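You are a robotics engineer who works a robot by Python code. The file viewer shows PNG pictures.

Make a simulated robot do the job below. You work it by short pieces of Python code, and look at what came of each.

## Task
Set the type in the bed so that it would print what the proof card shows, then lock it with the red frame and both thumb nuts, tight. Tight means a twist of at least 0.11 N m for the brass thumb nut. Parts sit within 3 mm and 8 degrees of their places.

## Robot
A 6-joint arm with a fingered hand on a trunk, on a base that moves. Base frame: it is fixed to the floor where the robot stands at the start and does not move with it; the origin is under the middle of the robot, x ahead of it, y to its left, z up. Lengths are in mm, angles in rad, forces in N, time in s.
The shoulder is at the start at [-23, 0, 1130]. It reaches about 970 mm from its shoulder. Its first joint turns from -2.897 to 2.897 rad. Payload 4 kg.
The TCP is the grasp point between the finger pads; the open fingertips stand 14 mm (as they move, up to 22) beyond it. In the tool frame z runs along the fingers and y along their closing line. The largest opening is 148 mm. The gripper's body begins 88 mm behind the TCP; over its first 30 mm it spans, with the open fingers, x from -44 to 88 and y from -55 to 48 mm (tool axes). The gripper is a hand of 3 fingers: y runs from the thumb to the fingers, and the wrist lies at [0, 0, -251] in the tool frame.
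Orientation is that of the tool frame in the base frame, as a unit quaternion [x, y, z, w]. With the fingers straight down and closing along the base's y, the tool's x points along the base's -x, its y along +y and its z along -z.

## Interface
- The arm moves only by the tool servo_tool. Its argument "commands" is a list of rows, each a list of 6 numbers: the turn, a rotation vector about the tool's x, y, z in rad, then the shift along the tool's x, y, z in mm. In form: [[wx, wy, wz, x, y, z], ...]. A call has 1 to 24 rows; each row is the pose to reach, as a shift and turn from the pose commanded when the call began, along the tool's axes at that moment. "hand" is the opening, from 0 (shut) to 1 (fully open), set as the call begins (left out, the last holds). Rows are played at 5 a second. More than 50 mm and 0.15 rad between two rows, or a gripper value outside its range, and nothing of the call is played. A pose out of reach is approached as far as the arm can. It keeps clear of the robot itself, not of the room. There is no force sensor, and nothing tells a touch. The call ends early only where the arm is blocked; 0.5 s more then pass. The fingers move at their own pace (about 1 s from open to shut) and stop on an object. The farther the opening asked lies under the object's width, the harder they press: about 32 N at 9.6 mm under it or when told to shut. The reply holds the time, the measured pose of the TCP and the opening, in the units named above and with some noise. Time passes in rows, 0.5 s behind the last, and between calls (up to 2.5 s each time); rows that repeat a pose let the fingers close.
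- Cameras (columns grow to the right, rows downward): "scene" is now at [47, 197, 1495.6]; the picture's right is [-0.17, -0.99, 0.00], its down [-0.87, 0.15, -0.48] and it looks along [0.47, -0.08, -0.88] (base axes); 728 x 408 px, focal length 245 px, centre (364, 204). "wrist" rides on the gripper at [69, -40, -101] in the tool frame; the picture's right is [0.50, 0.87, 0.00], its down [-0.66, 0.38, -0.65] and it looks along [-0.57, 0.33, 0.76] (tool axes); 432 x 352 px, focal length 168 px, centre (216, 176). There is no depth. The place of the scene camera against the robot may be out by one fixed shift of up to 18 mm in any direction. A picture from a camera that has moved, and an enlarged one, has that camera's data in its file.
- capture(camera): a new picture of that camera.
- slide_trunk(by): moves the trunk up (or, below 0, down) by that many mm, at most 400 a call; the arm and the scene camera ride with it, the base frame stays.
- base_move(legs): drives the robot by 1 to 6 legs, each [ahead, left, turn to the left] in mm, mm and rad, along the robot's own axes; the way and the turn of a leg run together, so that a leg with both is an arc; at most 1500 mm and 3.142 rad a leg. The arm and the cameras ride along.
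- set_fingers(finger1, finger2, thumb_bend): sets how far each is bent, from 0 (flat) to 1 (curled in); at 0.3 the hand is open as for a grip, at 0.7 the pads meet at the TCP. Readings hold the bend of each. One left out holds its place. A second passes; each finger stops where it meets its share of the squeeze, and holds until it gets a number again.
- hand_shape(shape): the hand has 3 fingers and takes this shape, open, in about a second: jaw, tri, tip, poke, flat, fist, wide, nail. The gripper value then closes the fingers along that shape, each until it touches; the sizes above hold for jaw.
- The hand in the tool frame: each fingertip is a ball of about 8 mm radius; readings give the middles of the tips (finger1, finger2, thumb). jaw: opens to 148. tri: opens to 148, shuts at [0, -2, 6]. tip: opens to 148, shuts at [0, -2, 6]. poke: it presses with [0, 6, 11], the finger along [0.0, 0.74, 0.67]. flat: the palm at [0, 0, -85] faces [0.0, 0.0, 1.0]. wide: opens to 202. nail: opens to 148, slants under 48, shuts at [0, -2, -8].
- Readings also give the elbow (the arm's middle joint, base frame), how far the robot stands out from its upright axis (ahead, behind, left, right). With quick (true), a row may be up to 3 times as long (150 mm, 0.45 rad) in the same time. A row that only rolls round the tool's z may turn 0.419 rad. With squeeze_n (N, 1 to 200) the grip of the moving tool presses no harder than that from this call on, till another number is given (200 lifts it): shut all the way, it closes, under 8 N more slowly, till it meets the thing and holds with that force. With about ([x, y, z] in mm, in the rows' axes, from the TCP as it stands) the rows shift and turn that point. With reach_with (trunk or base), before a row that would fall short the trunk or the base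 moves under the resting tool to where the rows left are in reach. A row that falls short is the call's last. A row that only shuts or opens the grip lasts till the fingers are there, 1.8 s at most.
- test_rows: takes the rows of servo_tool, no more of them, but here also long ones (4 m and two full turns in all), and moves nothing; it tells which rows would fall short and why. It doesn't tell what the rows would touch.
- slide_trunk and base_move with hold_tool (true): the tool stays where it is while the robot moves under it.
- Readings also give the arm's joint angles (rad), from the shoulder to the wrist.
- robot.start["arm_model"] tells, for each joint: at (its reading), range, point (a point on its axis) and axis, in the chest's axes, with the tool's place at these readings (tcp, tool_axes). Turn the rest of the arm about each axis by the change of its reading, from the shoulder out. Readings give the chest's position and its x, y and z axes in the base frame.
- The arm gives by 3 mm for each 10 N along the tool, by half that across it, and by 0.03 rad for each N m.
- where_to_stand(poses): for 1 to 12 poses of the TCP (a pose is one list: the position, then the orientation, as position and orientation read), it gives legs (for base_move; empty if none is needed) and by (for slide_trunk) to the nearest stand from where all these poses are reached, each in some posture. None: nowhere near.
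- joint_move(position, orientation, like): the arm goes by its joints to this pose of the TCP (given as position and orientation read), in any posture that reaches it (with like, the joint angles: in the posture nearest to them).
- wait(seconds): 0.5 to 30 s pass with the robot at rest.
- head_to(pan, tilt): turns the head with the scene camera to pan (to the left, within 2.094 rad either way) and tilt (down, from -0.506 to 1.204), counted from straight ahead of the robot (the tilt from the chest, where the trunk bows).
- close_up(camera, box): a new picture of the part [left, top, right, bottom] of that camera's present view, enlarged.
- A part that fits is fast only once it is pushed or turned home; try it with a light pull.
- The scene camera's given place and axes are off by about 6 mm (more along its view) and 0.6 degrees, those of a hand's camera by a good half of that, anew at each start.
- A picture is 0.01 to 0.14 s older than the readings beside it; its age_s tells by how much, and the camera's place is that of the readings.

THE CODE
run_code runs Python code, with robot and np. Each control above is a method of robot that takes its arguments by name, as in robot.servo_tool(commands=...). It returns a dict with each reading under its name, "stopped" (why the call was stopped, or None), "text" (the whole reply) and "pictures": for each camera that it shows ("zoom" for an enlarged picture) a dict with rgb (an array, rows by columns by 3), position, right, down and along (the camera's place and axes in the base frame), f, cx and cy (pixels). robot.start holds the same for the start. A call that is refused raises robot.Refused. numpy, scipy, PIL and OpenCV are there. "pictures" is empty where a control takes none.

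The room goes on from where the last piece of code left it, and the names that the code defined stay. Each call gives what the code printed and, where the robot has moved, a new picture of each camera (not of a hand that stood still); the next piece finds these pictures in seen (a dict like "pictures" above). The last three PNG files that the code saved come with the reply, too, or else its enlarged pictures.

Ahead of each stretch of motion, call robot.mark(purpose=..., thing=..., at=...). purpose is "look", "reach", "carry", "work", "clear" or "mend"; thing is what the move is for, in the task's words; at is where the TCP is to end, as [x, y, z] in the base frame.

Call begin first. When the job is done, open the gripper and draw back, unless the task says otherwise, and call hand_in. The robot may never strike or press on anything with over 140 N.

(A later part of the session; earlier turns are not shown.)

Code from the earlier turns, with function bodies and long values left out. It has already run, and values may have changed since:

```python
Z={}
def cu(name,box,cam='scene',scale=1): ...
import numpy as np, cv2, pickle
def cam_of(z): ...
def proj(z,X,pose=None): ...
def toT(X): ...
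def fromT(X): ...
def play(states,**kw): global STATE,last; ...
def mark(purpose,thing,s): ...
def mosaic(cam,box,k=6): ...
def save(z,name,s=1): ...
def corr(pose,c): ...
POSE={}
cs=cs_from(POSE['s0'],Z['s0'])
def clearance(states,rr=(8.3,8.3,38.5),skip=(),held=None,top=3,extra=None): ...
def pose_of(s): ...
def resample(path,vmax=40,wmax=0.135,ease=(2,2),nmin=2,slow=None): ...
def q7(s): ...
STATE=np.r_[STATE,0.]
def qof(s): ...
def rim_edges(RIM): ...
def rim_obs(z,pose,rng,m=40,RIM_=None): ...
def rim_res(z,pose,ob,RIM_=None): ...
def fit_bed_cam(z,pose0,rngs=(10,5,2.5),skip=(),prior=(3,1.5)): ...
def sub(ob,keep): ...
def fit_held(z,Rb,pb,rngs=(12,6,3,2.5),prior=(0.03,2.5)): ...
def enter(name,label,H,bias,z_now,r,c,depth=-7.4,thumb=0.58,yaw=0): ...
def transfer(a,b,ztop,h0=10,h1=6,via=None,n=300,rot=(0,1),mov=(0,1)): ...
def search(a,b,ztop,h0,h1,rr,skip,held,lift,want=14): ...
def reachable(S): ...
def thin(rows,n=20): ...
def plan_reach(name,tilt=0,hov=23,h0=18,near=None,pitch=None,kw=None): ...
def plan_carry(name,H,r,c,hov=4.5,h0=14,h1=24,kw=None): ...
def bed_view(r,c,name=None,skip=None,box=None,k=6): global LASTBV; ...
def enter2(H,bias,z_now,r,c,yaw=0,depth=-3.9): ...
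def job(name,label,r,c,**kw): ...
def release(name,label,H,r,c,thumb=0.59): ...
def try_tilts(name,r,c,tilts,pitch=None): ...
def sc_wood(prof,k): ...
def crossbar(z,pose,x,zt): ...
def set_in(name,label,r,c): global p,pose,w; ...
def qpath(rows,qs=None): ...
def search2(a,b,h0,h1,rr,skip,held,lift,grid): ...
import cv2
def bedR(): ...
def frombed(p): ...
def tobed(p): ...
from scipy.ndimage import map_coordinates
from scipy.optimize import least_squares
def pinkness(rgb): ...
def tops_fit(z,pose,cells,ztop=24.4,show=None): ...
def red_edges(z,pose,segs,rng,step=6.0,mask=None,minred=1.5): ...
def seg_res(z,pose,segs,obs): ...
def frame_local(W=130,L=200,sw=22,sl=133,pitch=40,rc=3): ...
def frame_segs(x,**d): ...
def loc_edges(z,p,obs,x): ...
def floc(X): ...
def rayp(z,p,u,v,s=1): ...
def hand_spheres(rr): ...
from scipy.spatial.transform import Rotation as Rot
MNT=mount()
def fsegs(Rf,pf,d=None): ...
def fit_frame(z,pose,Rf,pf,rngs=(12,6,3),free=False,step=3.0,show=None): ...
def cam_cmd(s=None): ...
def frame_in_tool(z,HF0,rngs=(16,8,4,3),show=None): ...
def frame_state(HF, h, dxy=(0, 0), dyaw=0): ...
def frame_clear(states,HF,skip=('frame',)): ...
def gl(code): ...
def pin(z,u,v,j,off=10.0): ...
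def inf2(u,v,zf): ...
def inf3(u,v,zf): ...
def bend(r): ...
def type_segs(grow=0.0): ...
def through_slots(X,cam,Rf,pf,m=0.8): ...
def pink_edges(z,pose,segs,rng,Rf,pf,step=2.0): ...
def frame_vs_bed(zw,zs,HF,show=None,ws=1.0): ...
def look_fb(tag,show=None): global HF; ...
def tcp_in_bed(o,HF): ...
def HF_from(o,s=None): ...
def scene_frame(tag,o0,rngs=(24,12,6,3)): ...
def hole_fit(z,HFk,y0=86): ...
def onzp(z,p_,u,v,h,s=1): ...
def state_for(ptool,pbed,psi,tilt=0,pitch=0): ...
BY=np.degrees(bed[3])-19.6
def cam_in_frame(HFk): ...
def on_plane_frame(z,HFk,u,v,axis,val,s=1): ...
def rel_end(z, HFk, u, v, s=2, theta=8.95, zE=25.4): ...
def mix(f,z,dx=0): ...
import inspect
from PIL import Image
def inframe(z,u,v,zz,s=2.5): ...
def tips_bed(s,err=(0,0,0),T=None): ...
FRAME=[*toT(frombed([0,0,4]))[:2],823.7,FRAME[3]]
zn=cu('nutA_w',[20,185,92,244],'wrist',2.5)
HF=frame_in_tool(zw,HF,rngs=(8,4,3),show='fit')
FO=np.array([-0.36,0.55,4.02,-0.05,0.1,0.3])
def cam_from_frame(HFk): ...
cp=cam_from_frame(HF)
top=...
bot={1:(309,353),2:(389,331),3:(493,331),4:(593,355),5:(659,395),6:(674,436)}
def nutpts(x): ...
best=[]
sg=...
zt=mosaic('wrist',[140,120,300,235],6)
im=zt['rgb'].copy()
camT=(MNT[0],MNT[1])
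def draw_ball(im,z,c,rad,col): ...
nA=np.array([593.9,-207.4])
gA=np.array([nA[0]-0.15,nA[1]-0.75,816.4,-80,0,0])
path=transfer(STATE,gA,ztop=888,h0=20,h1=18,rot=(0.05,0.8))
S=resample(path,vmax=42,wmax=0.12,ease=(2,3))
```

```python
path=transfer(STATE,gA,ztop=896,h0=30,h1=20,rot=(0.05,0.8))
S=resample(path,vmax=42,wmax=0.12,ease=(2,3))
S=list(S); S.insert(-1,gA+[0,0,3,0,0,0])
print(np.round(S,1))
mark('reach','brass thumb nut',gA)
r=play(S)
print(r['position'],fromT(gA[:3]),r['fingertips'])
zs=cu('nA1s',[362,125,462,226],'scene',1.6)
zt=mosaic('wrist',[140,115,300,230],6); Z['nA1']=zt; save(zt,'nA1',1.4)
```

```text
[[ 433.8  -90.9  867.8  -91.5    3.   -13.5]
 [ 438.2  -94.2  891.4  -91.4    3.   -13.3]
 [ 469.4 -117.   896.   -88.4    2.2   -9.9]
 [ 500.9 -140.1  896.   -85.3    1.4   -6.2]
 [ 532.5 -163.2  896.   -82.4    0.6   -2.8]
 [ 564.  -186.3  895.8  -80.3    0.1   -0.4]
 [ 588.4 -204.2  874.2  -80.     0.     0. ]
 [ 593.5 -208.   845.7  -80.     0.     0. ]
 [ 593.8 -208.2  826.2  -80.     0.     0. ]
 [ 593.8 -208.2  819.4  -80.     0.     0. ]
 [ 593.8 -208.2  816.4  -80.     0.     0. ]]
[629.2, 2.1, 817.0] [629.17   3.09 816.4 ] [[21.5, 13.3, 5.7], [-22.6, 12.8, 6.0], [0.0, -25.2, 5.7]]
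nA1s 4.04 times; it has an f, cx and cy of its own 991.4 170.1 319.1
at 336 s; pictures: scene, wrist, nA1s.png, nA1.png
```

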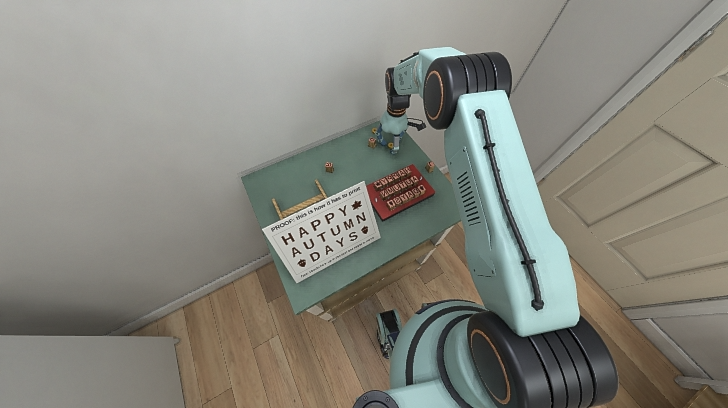

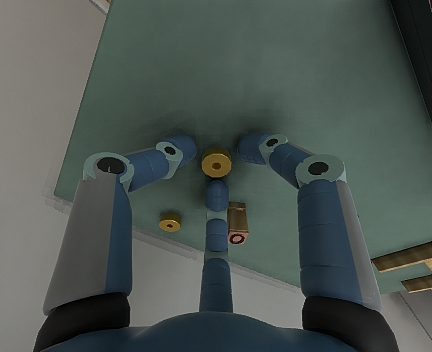

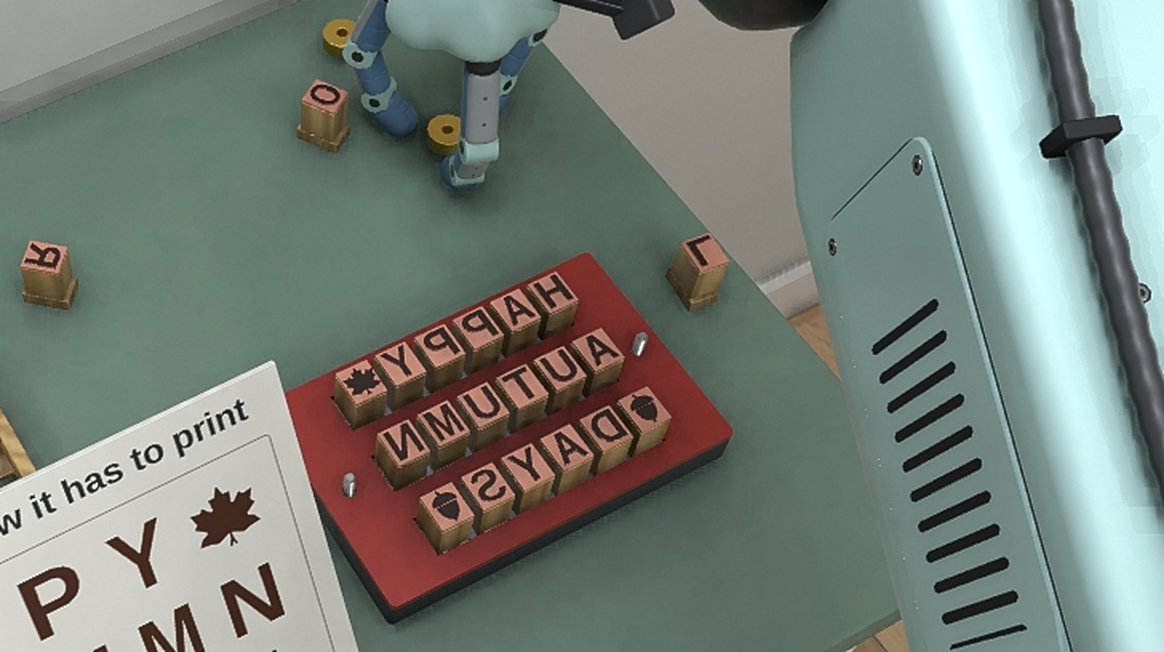

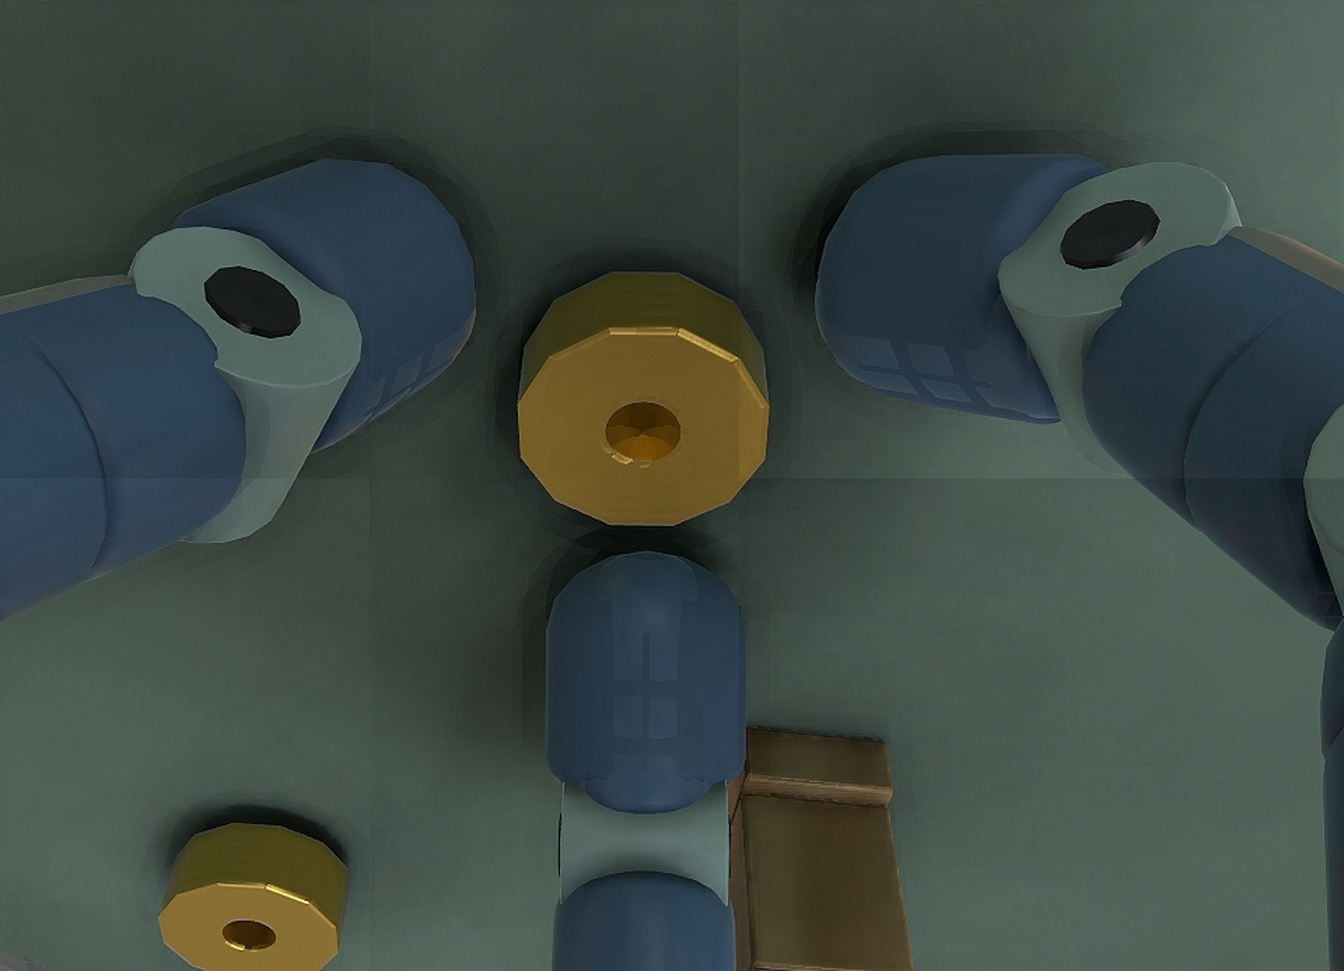

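```python
NR,NH=11.47,8.9
def nut_fit(z,x0,rngs=(14,7,4,3),show=None,free=(0,1,2,3,4,5),cam=None,Rn=None):
    # x: centre of the top face (3), lean (2, deg), turn (deg); in the tool frame (z down) unless cam is given
    cam=camT if cam is None else cam; B0=np.diag([1.,-1,-1]) if Rn is None else Rn
    img=cv2.GaussianBlur(z['rgb'].astype(float),(0,0),0.8); x=np.array(x0,float); free=list(free)
    def model(x):
        R=Rot.from_rotvec(np.radians([x[3],x[4],0])).as_matrix()@B0
        a=np.radians(x[5]+30*np.arange(13)); L=np.c_[NR*np.cos(a),NR*np.sin(a),np.zeros(13)]
        T=x[:3]+L@R.T; Bt=x[:3]+(L-[0,0,NH])@R.T
        return T,Bt,R
    def segs(x):
        T,Bt,R=model(x); return proj(z,T,cam),proj(z,Bt,cam)
    for rng in rngs:
        T,Bt,R=model(x); pt,pb=segs(x); obs=[]; cen=pt[:12].mean(0); cb=pb[:12].mean(0)
        for i in range(12):
            nrm=(T[i]+T[i+1])/2-x[:3]; vis=nrm@(cam[1]-T[i])/np.linalg.norm(nrm)/np.linalg.norm(cam[1]-T[i])
            for kind,Pp,c_ in ((0,pt,cen),(1,pb,cb)):
                if kind==1 and vis<0.15: continue
                if kind==0 and -0.05<vis<0.25: continue
                A,Bb=Pp[i],Pp[i+1]; t=(Bb-A)/np.linalg.norm(Bb-A); n=np.array([t[1],-t[0]])
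                if n@(A-c_)<0: n=-n
                for s in (0.2,0.35,0.5,0.65,0.8):
                    P=A+(Bb-A)*s; d=np.arange(-rng-3,rng+3.01,0.25)*z['f']/1003
                    pts=P+d[:,None]*n
                    if pts.min()<1 or pts[:,0].max()>img.shape[1]-2 or pts[:,1].max()>img.shape[0]-2: continue
                    v=np.stack([map_coordinates(img[...,k],[pts[:,1]-.5,pts[:,0]-.5],order=1) for k in range(3)],1)
                    inner=kind==0 and vis>0
                    sc=v[:,0] if inner else (v[:,0]+v[:,1])/2-v[:,2]-0.8*np.clip(v[:,0]-1.5*v[:,1],0,None)
                    g=-np.gradient(sc); g[:12]=0; g[-12:]=0; k=np.argmax(g)
                    if g[k]<0.7 or k<=12 or k>=len(d)-13: continue
                    vin,vout=v[k-10],v[min(k+12,len(d)-1)]
                    if not (vin[1]>vin[2]*1.25 and vin[0]<1.75*vin[1]): continue
                    if vout[2]>vout[0]*1.35 and vout[2]>vout[1]*1.12: 
                        if abs(d[k])>1.5: continue
                    w=np.clip(g[k-4:k+5],0,None); obs.append((kind,i,P+(w*d[k-4:k+5]).sum()/w.sum()*n,0.35 if inner else 1))
        def res(y):
            xx=x.copy(); xx[free]=y; pp=segs(xx); e=[]
            for kind,i,P,w in obs:
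                A,Bb=pp[kind][i],pp[kind][i+1]; t=(Bb-A)/np.linalg.norm(Bb-A); e.append(w*(P-A)@np.array([t[1],-t[0]]))
            return np.array(e)
        s=least_squares(res,x[free],loss='soft_l1',f_scale=0.4); x[free]=s.x
    print(' nut',np.round(x,2),'n',len(obs),'e %.2f'%np.median(np.abs(s.fun)))
    if show:
        pt,pb=segs(x); l,t=np.maximum(np.r_[pt,pb].min(0).astype(int)-70,0); rr,bb=np.r_[pt,pb].max(0).astype(int)+70; k=3
        im=np.ascontiguousarray(cv2.resize(z['rgb'][t:bb,l:rr],None,fx=k,fy=k,interpolation=cv2.INTER_CUBIC))
        for pp,c in ((pt,(255,255,0)),(pb,(0,255,255))): cv2.polylines(im,[np.round((pp-[l,t])*k).astype(np.int32)],False,c,1)
        for kind,i,P,w in obs: cv2.circle(im,tuple(int(v) for v in (P-[l,t])*k),2,(0,255,0),-1)
        Image.fromarray(im).save(show+'.png')
    return x
xn=nut_fit(Z['nA1'],[0,0,5,0,0,15],free=(0,1,2,5),show='nf')
xn=nut_fit(Z['nA1'],xn,rngs=(4,3),show='nf')
```

```text
nut [-0.96 -0.12  5.94  0.    0.   15.04] n 75 e 0.32
 nut [-0.95 -0.11  5.94  0.08 -0.2  14.84] n 75 e 0.32
at 336 s; pictures: nf.png
```

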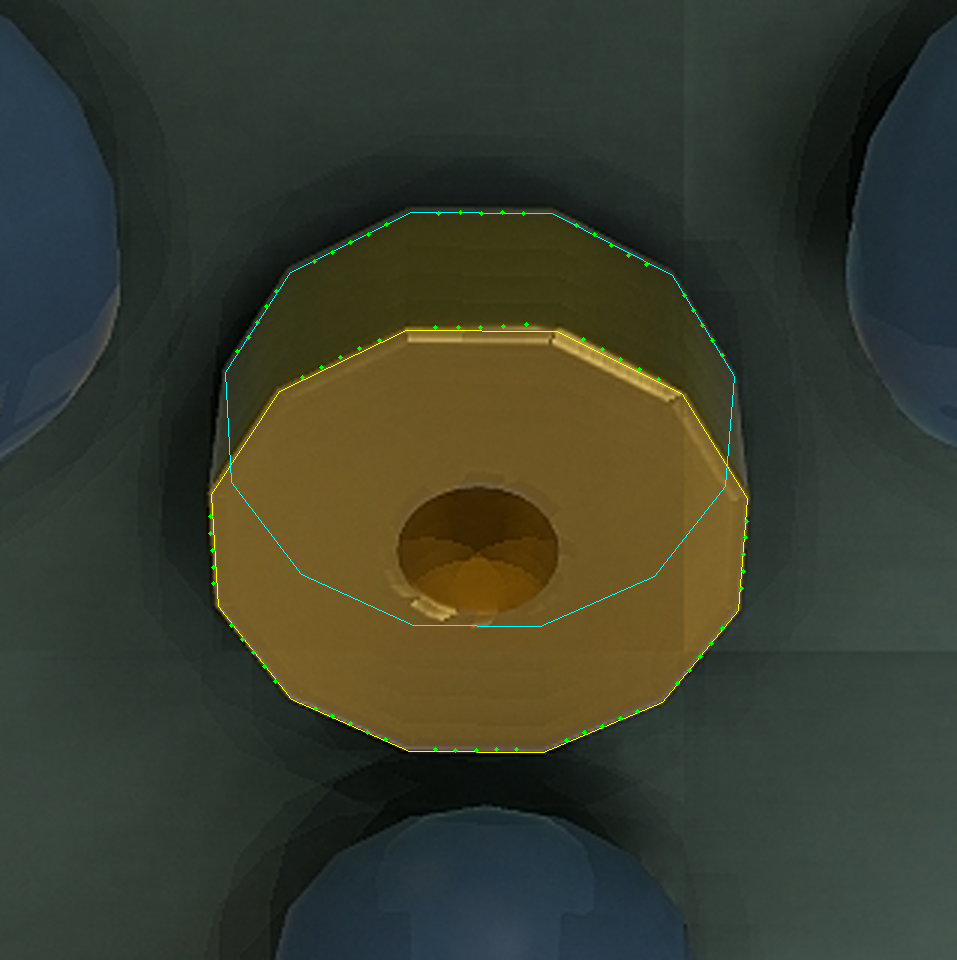

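```python
Rc,pc=pose_of(STATE)
g2=STATE.copy(); g2[:3]+=toT(Rc@np.array([-0.7,-0.1,0]))+[0,0,-2.3]
mark('reach','brass thumb nut',g2)
r=play([g2,g2,g2],hand=0.0,squeeze_n=12)
print(r['position'],fromT(g2[:3]),r['fingertips'],r['finger_gap'],r['bend'])
zt=mosaic('wrist',[150,125,285,205],6); Z['nA2']=zt; save(zt,'nA2',1.6)
xn=nut_fit(zt,[0,0,4.5,0,0,15],show='nf')
```

```text
[629.2, 4.7, 816.0] [629.83   3.34 814.1 ] [[14.6, 8.4, 5.2], [-15.3, 8.3, 5.8], [0.6, -15.6, 6.8]] 15.7 [0.65, 0.65, 0.66]
 nut [-1.28  0.93  4.53  0.42  0.86 14.39] n 58 e 0.44
at 337 s; pictures: scene, wrist, nA2.png, nf.png
```

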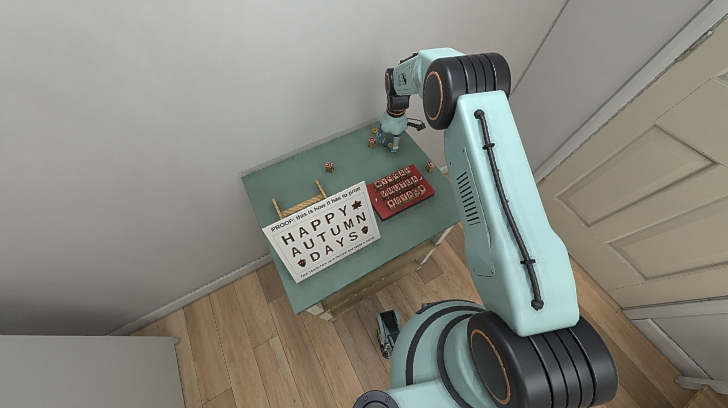

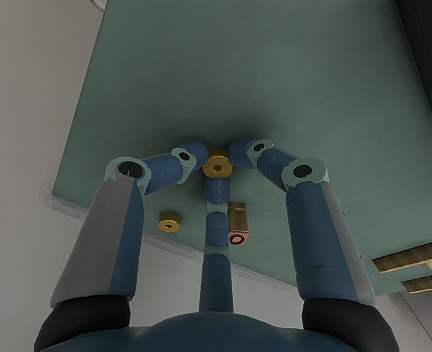

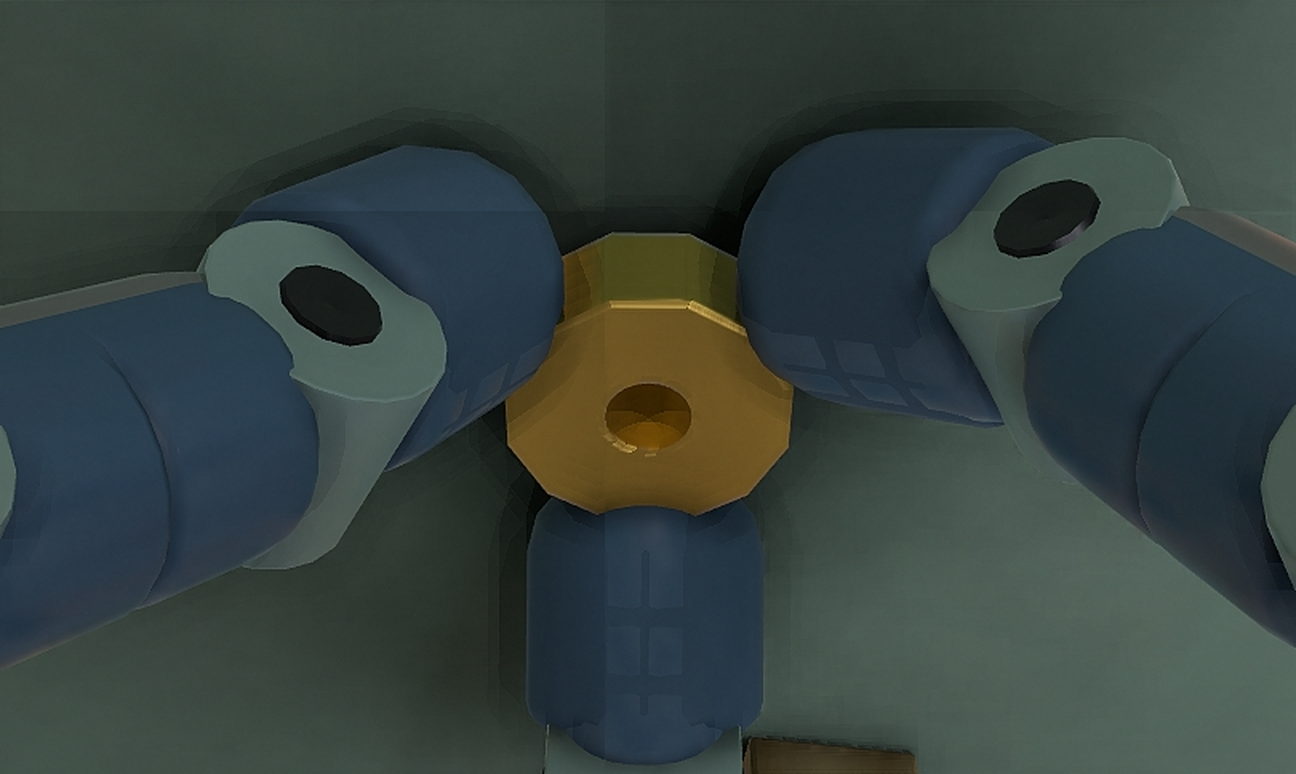

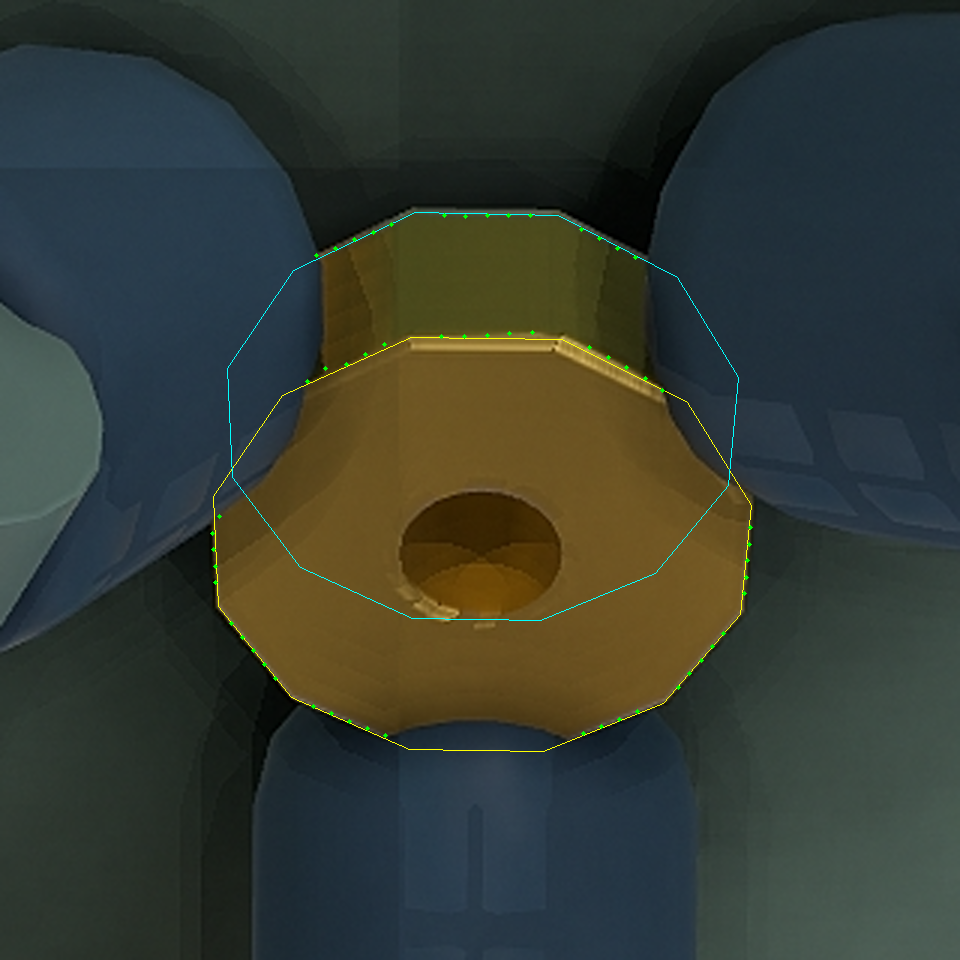

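```python
STUD={'R':np.array([0,-86.,16]),'L':np.array([0,86.,16])}
def box_dist(P):
    # distance of points (bed frame) to the type blocks
    d=[]
    for r_ in range(3):
        for c_ in range(6):
            p=np.array([(r_-1)*40,(c_-2.5)*22.6,12.7]); q=np.abs(P-p)-[10.6,9.25,12.7]
            d.append(np.linalg.norm(np.clip(q,0,None),axis=1)+np.minimum(q.max(1),0))
    return np.min(d,0)
def type_clear(s,rr,which=None):
    Hs=hand_spheres(rr); Rc,pc=pose_of(s); P=np.array([tobed(pc+Rc@h[:3]) for h in Hs])
    d=box_dist(P)-Hs[:,3]; fl=P[:,2]-Hs[:,3]-4
    return d[:21].reshape(3,7).min(1),fl[:21].reshape(3,7).min(1)
for zb in (16,13,10,7,4):
    out=[]
    for psi in range(-60,-125,-5):
        s=state_for([0,0,16.7],[0,-86,zb],psi+BY if abs(BY)>0.1 else psi)
        out.append(round(type_clear(s,(17,17,17))[0].min(),1))
    print(zb,np.array(out))
print(list(range(-60,-125,-5)),BY)
```

```text
16 [-4.2 -3.4 -2.4 -1.2  0.1  1.6  3.1  1.6  0.1 -1.2 -2.4 -3.4 -4.2]
13 [-4.4 -3.5 -2.6 -1.3  0.1  1.5  2.3  1.5  0.1 -1.3 -2.6 -3.5 -4.4]
10 [-5.3 -4.1 -2.7 -1.3  0.1  0.6  0.9  0.6  0.1 -1.3 -2.7 -4.1 -5.3]
7 [-7.4 -5.6 -3.8 -2.  -0.5 -0.9 -0.6 -0.9 -0.5 -2.  -3.8 -5.6 -7.4]
4 [-7.6 -5.7 -3.9 -2.1 -3.2 -3.8 -3.3 -3.8 -3.2 -2.1 -3.9 -5.7 -7.6]
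[-60, -65, -70, -75, -80, -85, -90, -95, -100, -105, -110, -115, -120] -0.5300946693022119
at 337 s; pictures: none, as the robot has not moved
```

```python
hv=state_for([-0.6,0.4,16.7],np.array([0,-86,16+7.])-[0.15,0.75,0.4],-81.5)
path=transfer(STATE,hv,ztop=884,h0=14,h1=16)
S=resample(path,vmax=40,wmax=0.12,ease=(3,3))
print(np.round(S,1)); print(clearance(path[10::3],rr=(17,17,17),skip=('nutA','table'),top=5))
mark('carry','brass thumb nut',hv)
r=play(S)
print(r['position'],fromT(hv[:3]),r['fingertips'],r['finger_gap'])
zw=mosaic('wrist',[0,0,432,264],4); Z['nA3']=zw; save(zw,'nA3')
zt=mosaic('wrist',[150,115,285,205],6); Z['nA3z']=zt; save(zt,'nA3z',1.6)
zs=cu('nA3s',[362,158,442,226],'scene',2)
xn=nut_fit(zt,xn)
```

```text
[[ 594.5 -208.1  823.2  -80.     0.     0. ]
 [ 593.8 -208.1  841.4  -80.     0.     0. ]
 [ 586.3 -208.1  867.4  -80.1    0.     0. ]
 [ 555.9 -208.1  884.   -80.3    0.     0. ]
 [ 519.5 -208.   884.   -80.6    0.     0. ]
 [ 483.1 -207.9  884.   -80.9    0.     0. ]
 [ 446.7 -207.9  884.   -81.2    0.     0. ]
 [ 419.6 -207.8  881.4  -81.4    0.     0. ]
 [ 411.2 -207.8  868.   -81.5    0.     0. ]
 [ 411.2 -207.8  858.9  -81.5    0.     0. ]]
[(6.3, 'A2', 103, 7), (12.9, 'H', 103, 8), (13.4, 'ac1', 103, 0), (14.3, 'stud-1', 103, 7), (15.4, 'O', 0, 9)]
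[457.1, -58.2, 858.6] [457.07 -57.85 858.94] [[13.8, 8.0, 5.0], [-15.3, 8.3, 5.8], [-0.3, -14.7, 4.9]] 17.7
nA3s 6.00 times; it has an f, cx and cy of its own 1472.5 136.0 276.0
 nut [-1.95  1.38  3.35  1.63 -0.9  11.42] n 36 e 0.29
at 339 s; pictures: scene, wrist, nA3.png, nA3z.png, nA3s.png
```

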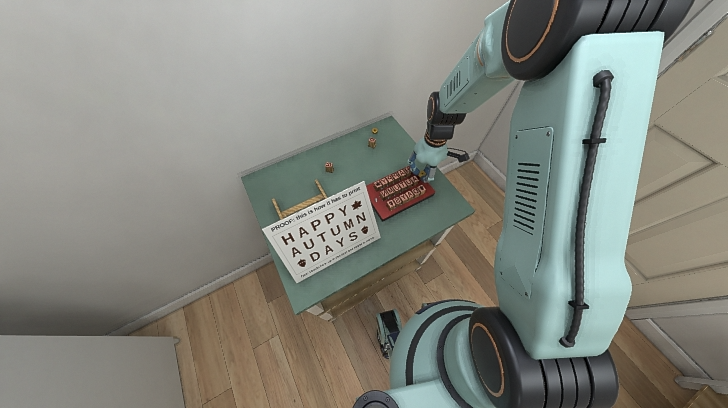

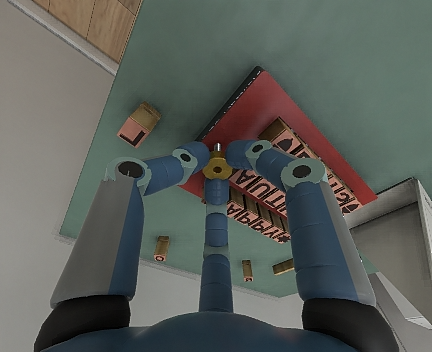

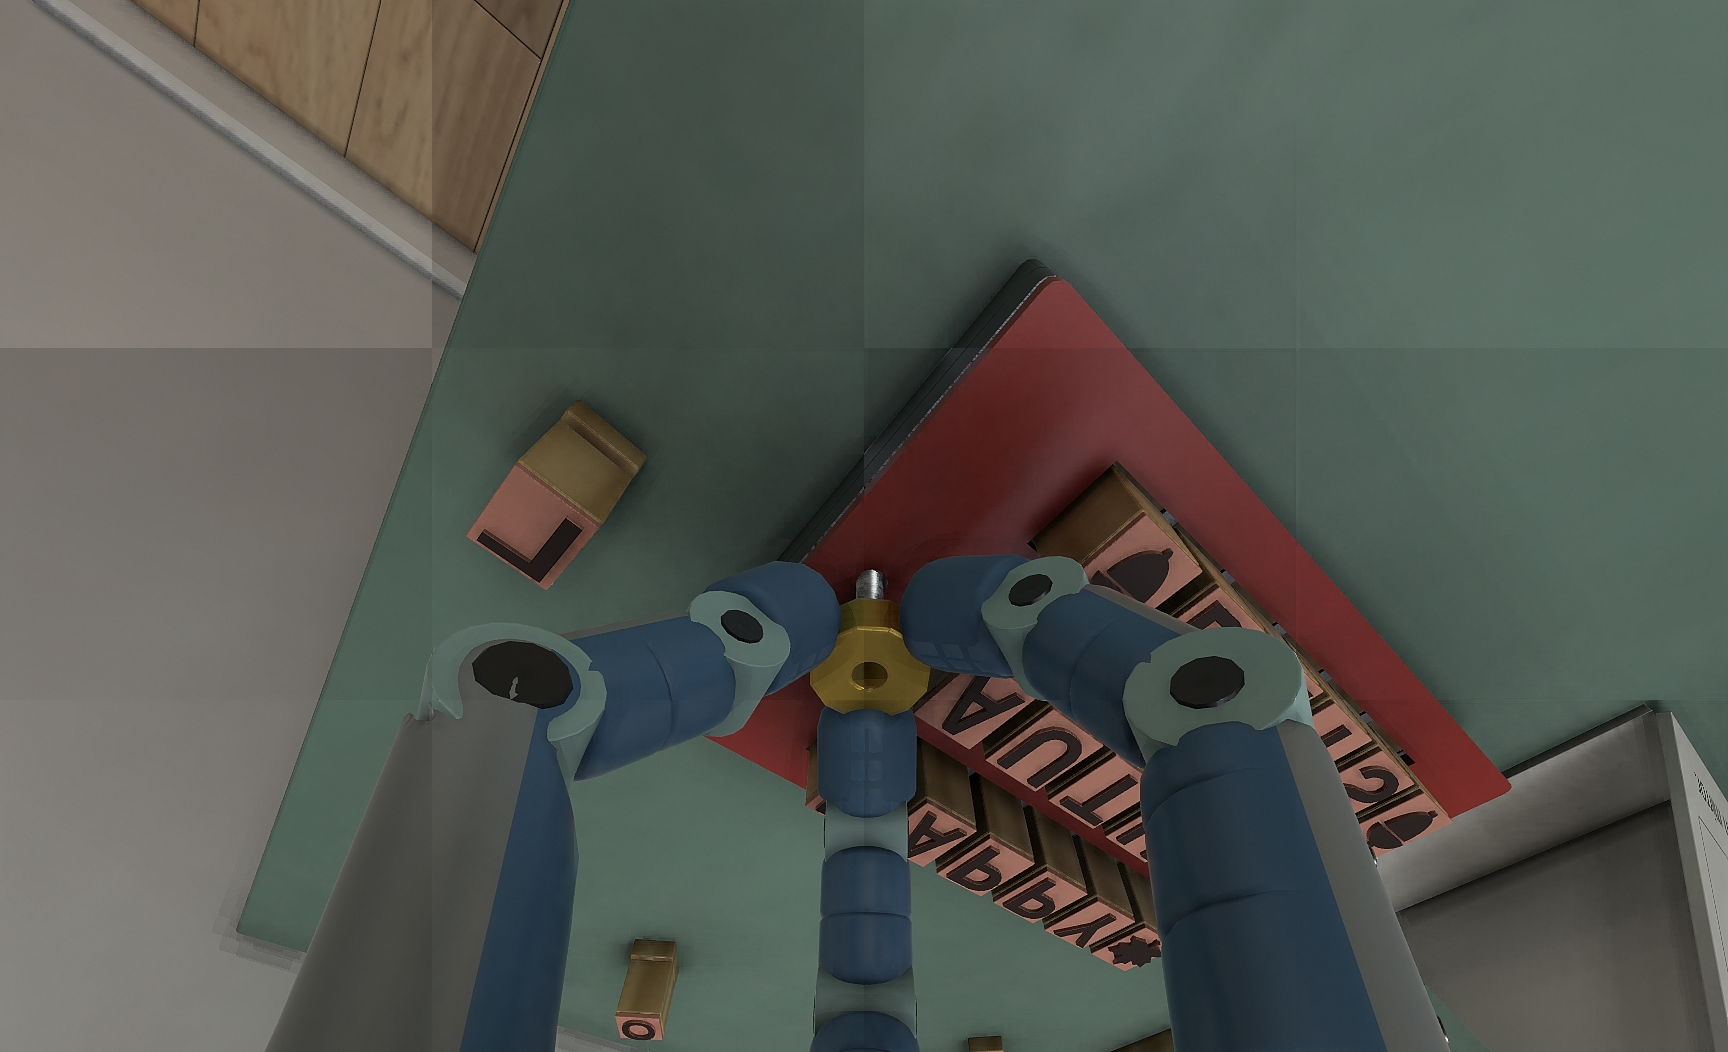

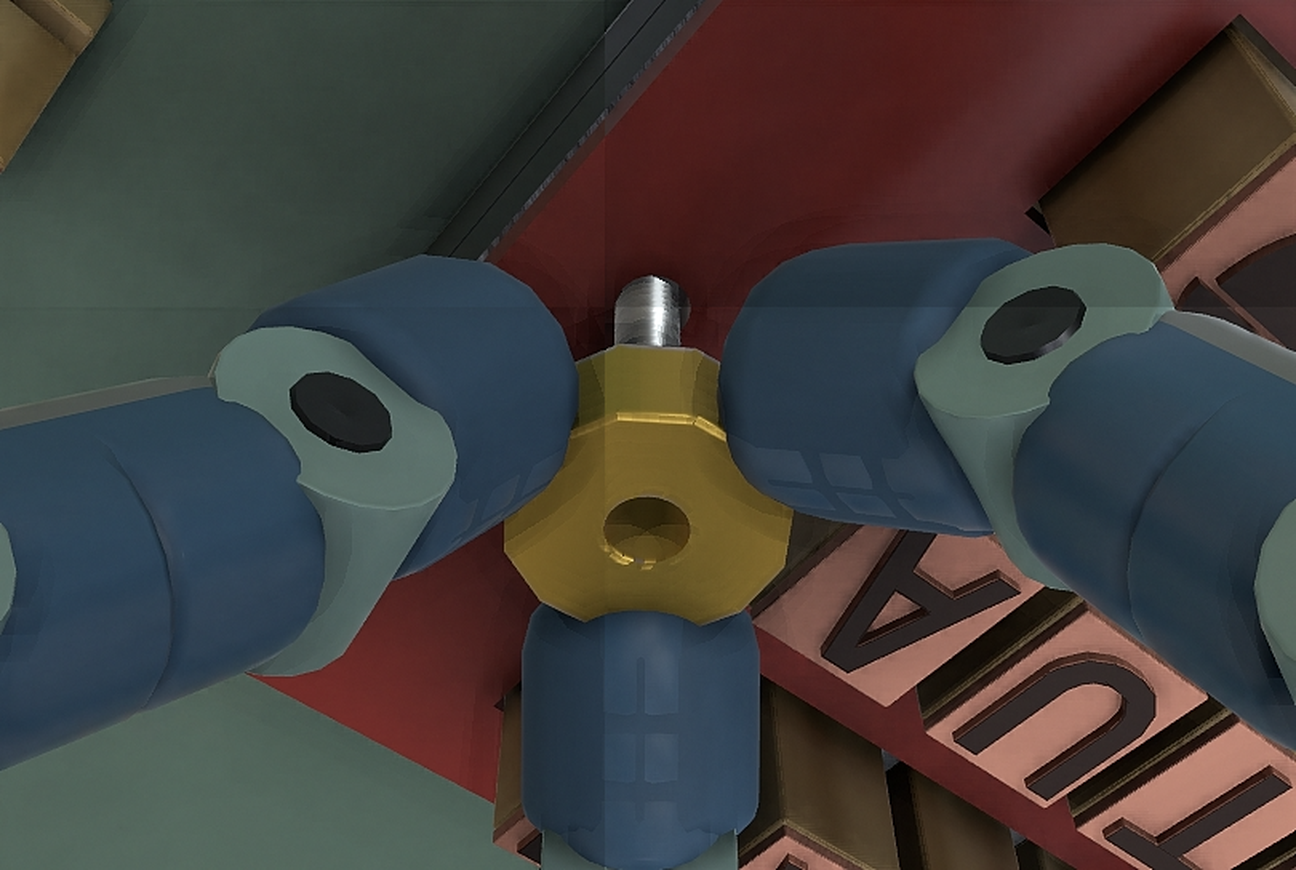

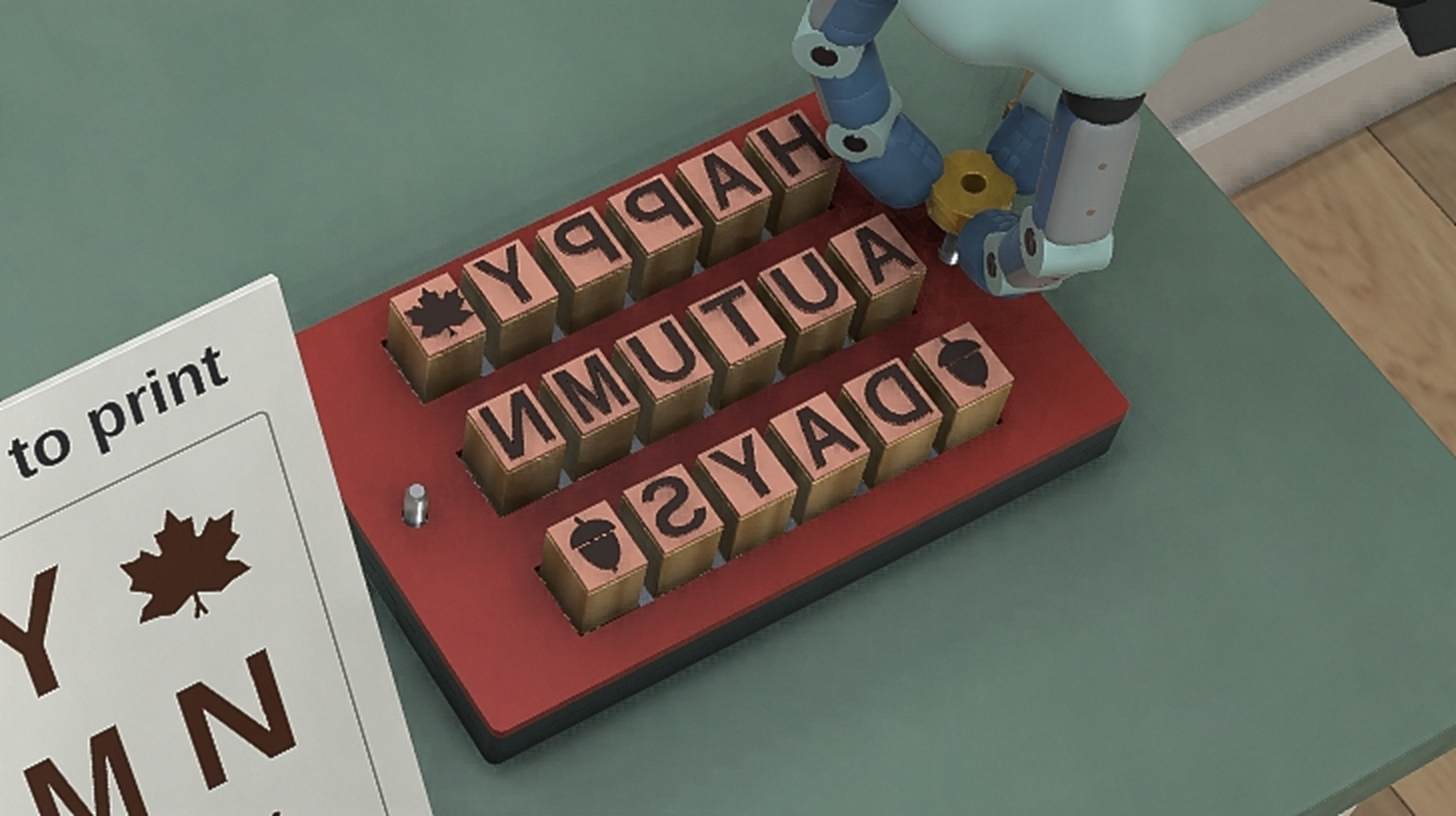

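```python
def cam_vs_bed(zw,show=None,rngs=(12,6,3),mask=None):
    # camera pose from the type faces and the seated frame; start from the commanded pose
    Rf=bedR()@Rot.from_rotvec(np.radians(FO[3:6])).as_matrix(); pf=frombed(FO[:3])
    C0=cam_cmd(); Rc,pc=pose_of(STATE); x=np.r_[bedR()@np.array([0.15,0.75,0.4]),0,0,0]
    def cp(x):
        dR=Rot.from_rotvec(np.radians(x[3:6])).as_matrix(); return dR@C0[0],pc+x[:3]+dR@(C0[1]-pc)
    TS=type_segs(-0.18); FS=fsegs(Rf,pf)
    for rng in rngs:
        ow=pink_edges(zw,cp(x),TS,rng,Rf,pf); of=red_edges(zw,cp(x),FS,rng,step=3)
        def res(x): return np.r_[0.5*seg_res(zw,cp(x),TS,ow),seg_res(zw,cp(x),FS,of),x[:3]*0.1,x[3:]/0.3*0.3]
        s=least_squares(res,x,loss='soft_l1',f_scale=0.5); x=s.x
    print(' hand err (bed)',np.round(x[:3]@bedR(),2),'rot',np.round(x[3:]@bedR(),2),len(ow),len(of),'e %.2f %.2f'%(np.median(np.abs(seg_res(zw,cp(x),TS,ow))),np.median(np.abs(seg_res(zw,cp(x),FS,of))) if len(of) else -1))
    if show:
        im=zw['rgb'].copy()
        for i,P in list(ow)+list(of): cv2.circle(im,(int(P[0]),int(P[1])),2,(0,255,0),-1)
        Image.fromarray(im).save(show+'.png')
    dR=Rot.from_rotvec(np.radians(x[3:6])).as_matrix()
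    return cp(x),(dR@Rc,pc+x[:3])
cp,hp=cam_vs_bed(Z['nA3'],show='cvb')
xn=nut_fit(Z['nA3z'],xn,rngs=(6,4,3),show='nf')
def nut_bed(xn,hp):
    ax=Rot.from_rotvec(np.radians([xn[3],xn[4],0])).as_matrix()@np.array([0,0,1.])
    t=tobed(hp[1]+hp[0]@xn[:3]); b=tobed(hp[1]+hp[0]@(xn[:3]+12.2*ax))
    print(' nut top',np.round(t,2),'bottom',np.round(b,2)); return t,b
t,b=nut_bed(xn,hp)
ps=corr(cam_of(Z['nA3s']),cs)
print('scene proj of nut top',proj(Z['nA3s'],frombed(t)[None],ps)*2,'stud L top',proj(Z['nA3s'],frombed(STUD['L'])[None],ps)*2)
print('stud base in wrist',proj(Z['nA3z'],frombed(np.array([[0,-86,4.],[0,-86,12]])),cp)*1.6)
im=Image.fromarray(Z['nA3s']['rgb'][50:150,430:540]).resize((1100,1000),Image.BICUBIC); im.save('ns.png')
```

```text
hand err (bed) [0.18 0.47 0.01] rot [0.02 0.36 0.34] 300 167 e 0.30 0.10
 nut [-1.88  1.28  3.22  1.43 -0.33 12.04] n 37 e 0.30
 nut top [  1.13 -85.2   36.09] bottom [  1.17 -85.49  23.89]
scene proj of nut top [[969.87 181.54]] stud L top [[415.84 489.94]]
stud base in wrist [[648.4  303.23]
 [648.7  349.89]]
at 339 s; pictures: cvb.png, nf.png, ns.png
```

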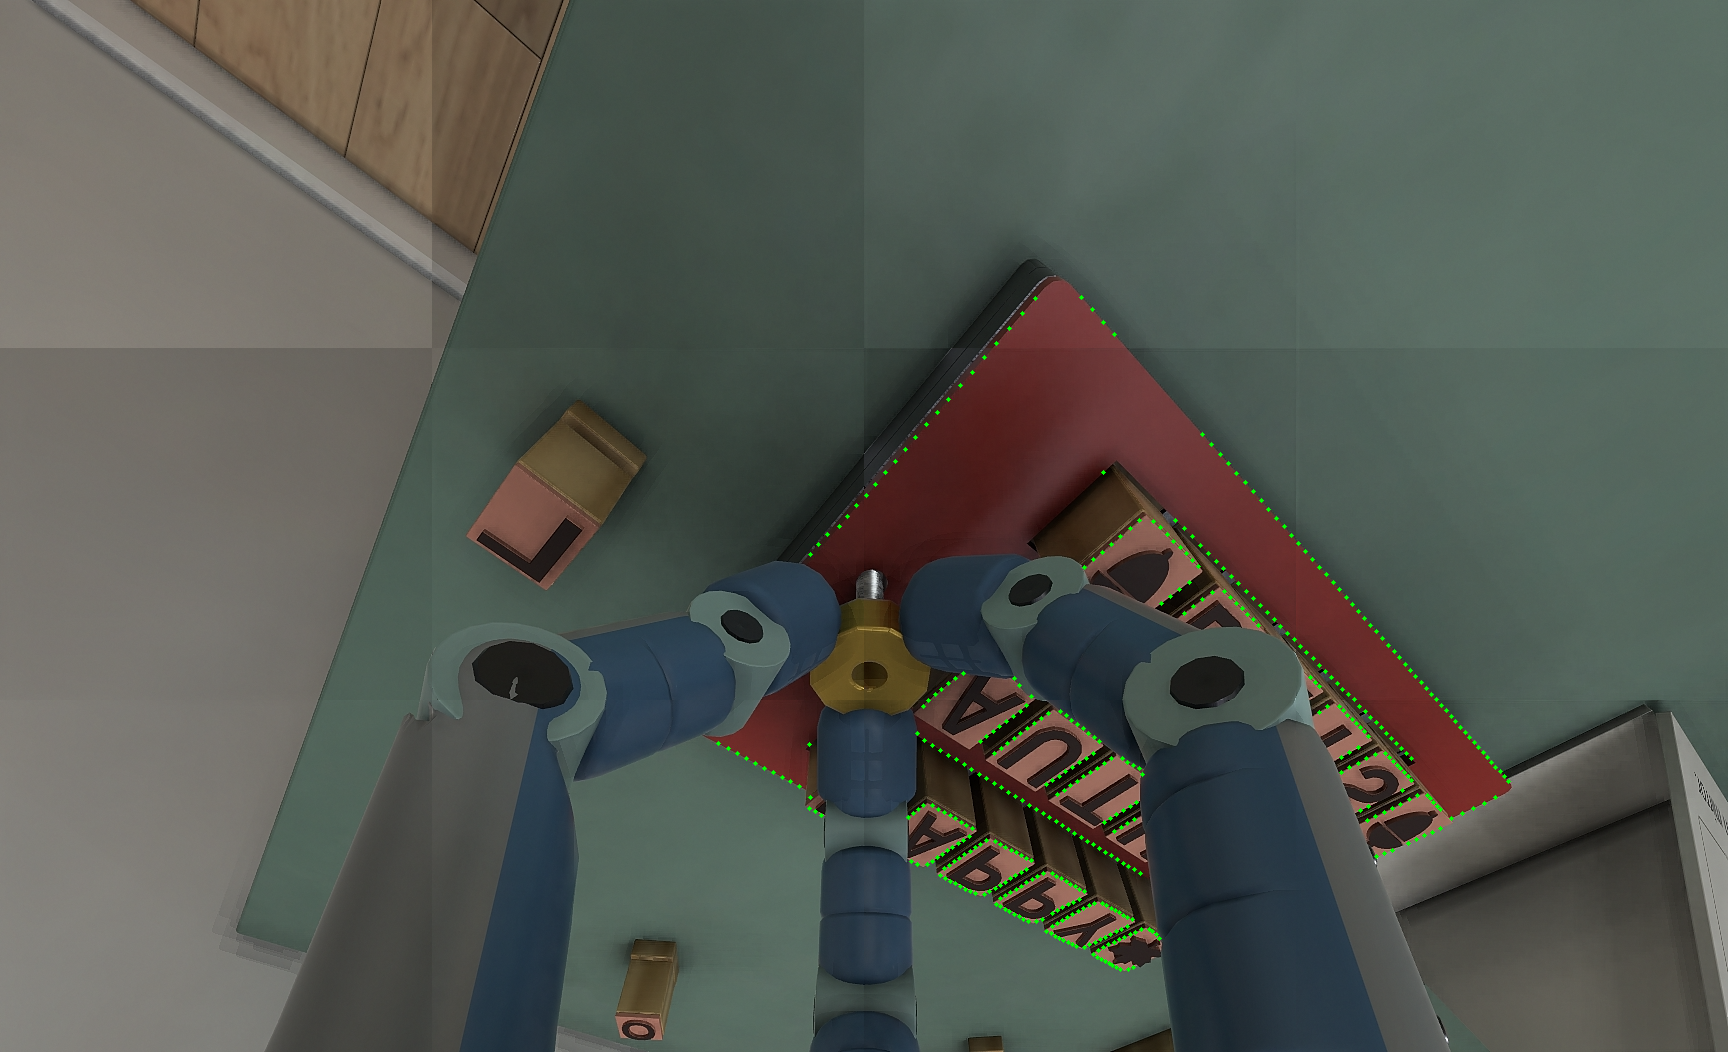

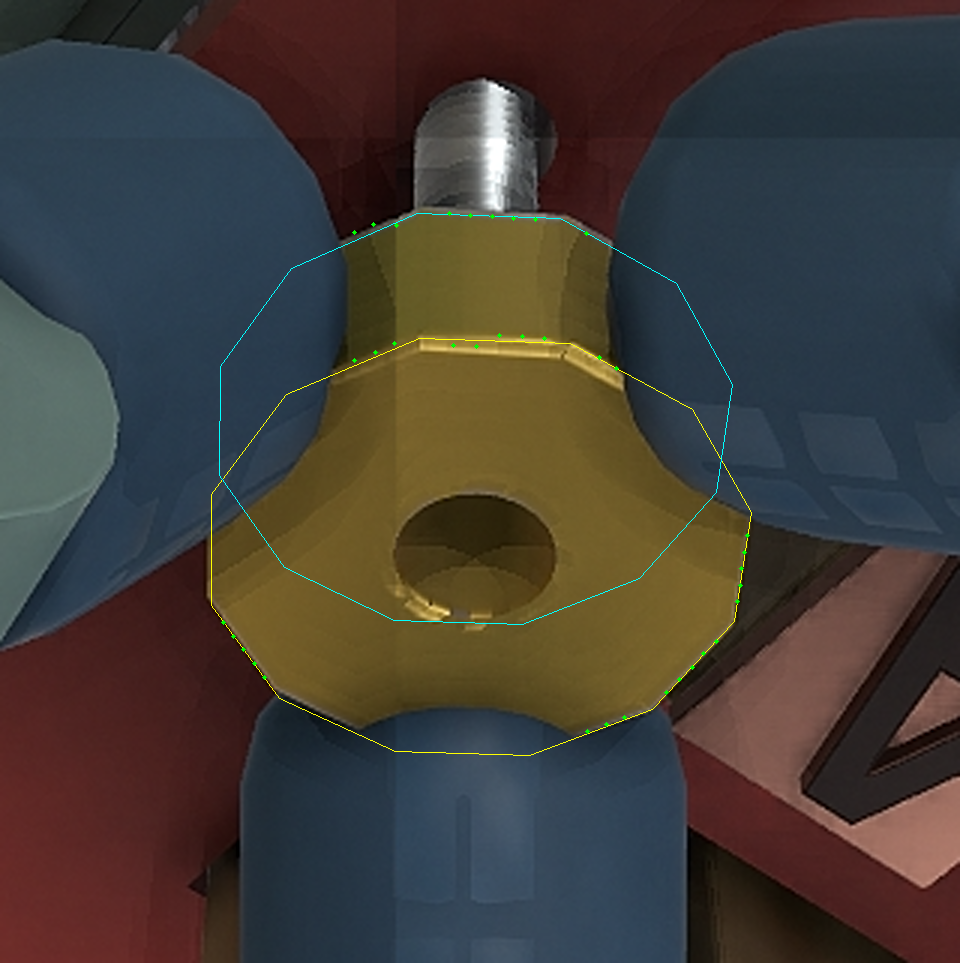

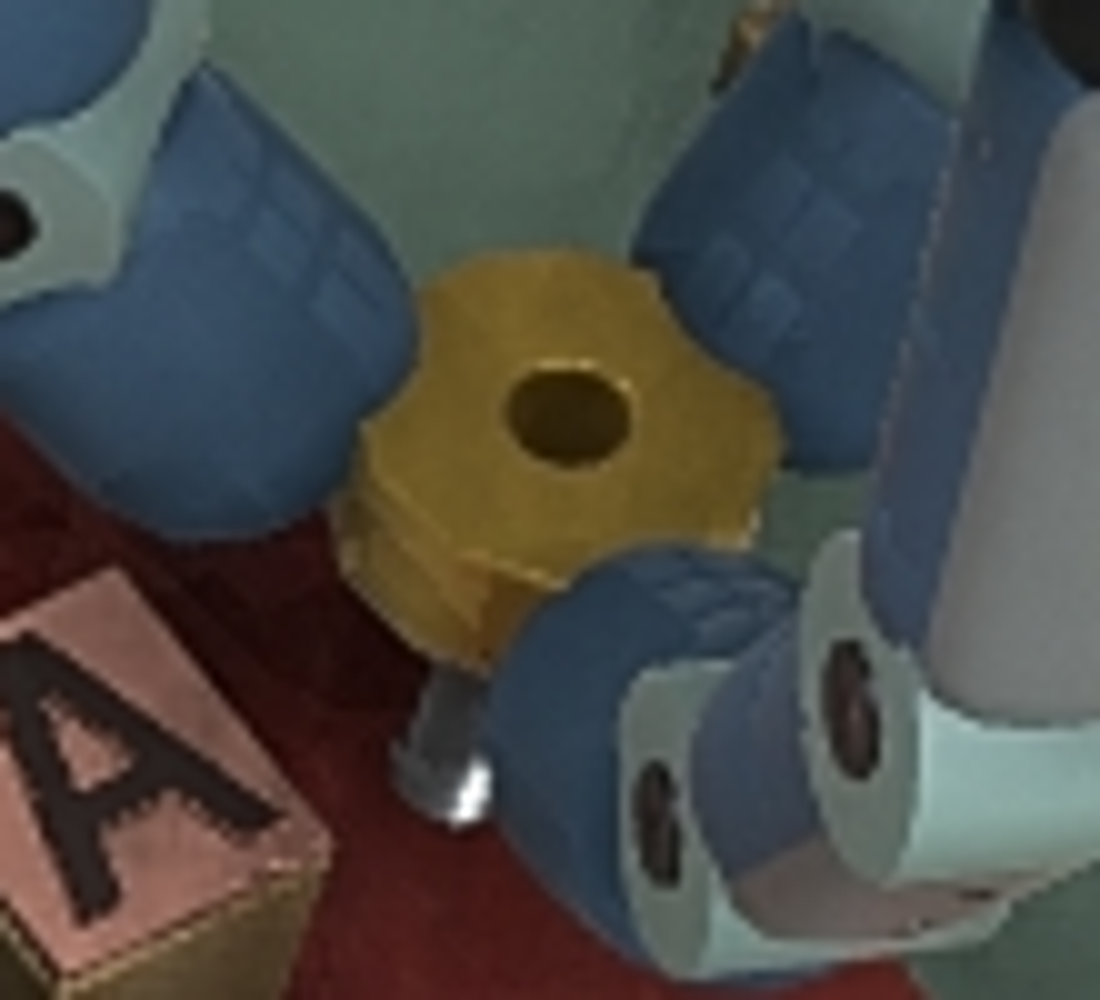

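```python
def scene_vs_bed(zs,rngs=(5,3,2)):
    Rf=bedR()@Rot.from_rotvec(np.radians(FO[3:6])).as_matrix(); pf=frombed(FO[:3])
    P0=corr(cam_of(zs),cs); TS=type_segs(-0.18); FS=fsegs(Rf,pf); c0=frombed([0,0,20.])
    def cp(x):
        dR=Rot.from_rotvec(P0[0][:,2]*np.radians(x[3])).as_matrix()
        return dR@P0[0],c0+dR@(P0[1]-c0)+P0[0]@x[:3]
    x=np.zeros(4)
    for rng in rngs:
        ow=pink_edges(zs,cp(x),TS,rng,Rf,pf); of=red_edges(zs,cp(x),FS,rng,step=3)
        def res(x): return np.r_[seg_res(zs,cp(x),TS,ow),seg_res(zs,cp(x),FS,of),x[2]*0.1]
        s=least_squares(res,x,loss='soft_l1',f_scale=0.3); x=s.x
    print(' scene cam shift',np.round(x,2),len(ow),len(of),'e %.2f'%np.median(np.abs(s.fun)))
    return cp(x)
def tri2(rays):
    A=np.zeros((3,3));b=np.zeros(3)
    for o,d in rays:
        d=d/np.linalg.norm(d); M=np.eye(3)-np.outer(d,d); A+=M; b+=M@o
    p=np.linalg.solve(A,b); return p,[np.linalg.norm(np.cross(p-o,d/np.linalg.norm(d))) for o,d in rays]
ps=scene_vs_bed(Z['nA3s'])
print('stud L top',proj(Z['nA3s'],frombed(STUD['L'])[None],ps)*2)
# bore in wrist
xb=proj(Z['nA3z'],xn[None,:3],camT)[0]; print(xb)
p,e=tri2([rayp(Z['nA3s'],ps,486.7,91.3),rayp(Z['nA3z'],cp,647/1.6,530/1.6)])
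print(np.round(tobed(p),2),e, 'in tool',np.round(hp[0].T@(p-hp[1]),2))
```

```text
scene cam shift [-0.05 -0.27  1.57 -0.22] 433 278 e 0.29
stud L top [[415.76 489.72]]
[405.21 332.26]
[  1.25 -85.45  36.08] [np.float64(0.1711088942336999), np.float64(0.1711088942338502)] in tool [-1.96  1.01  3.22]
at 339 s; pictures: none, as the robot has not moved
```

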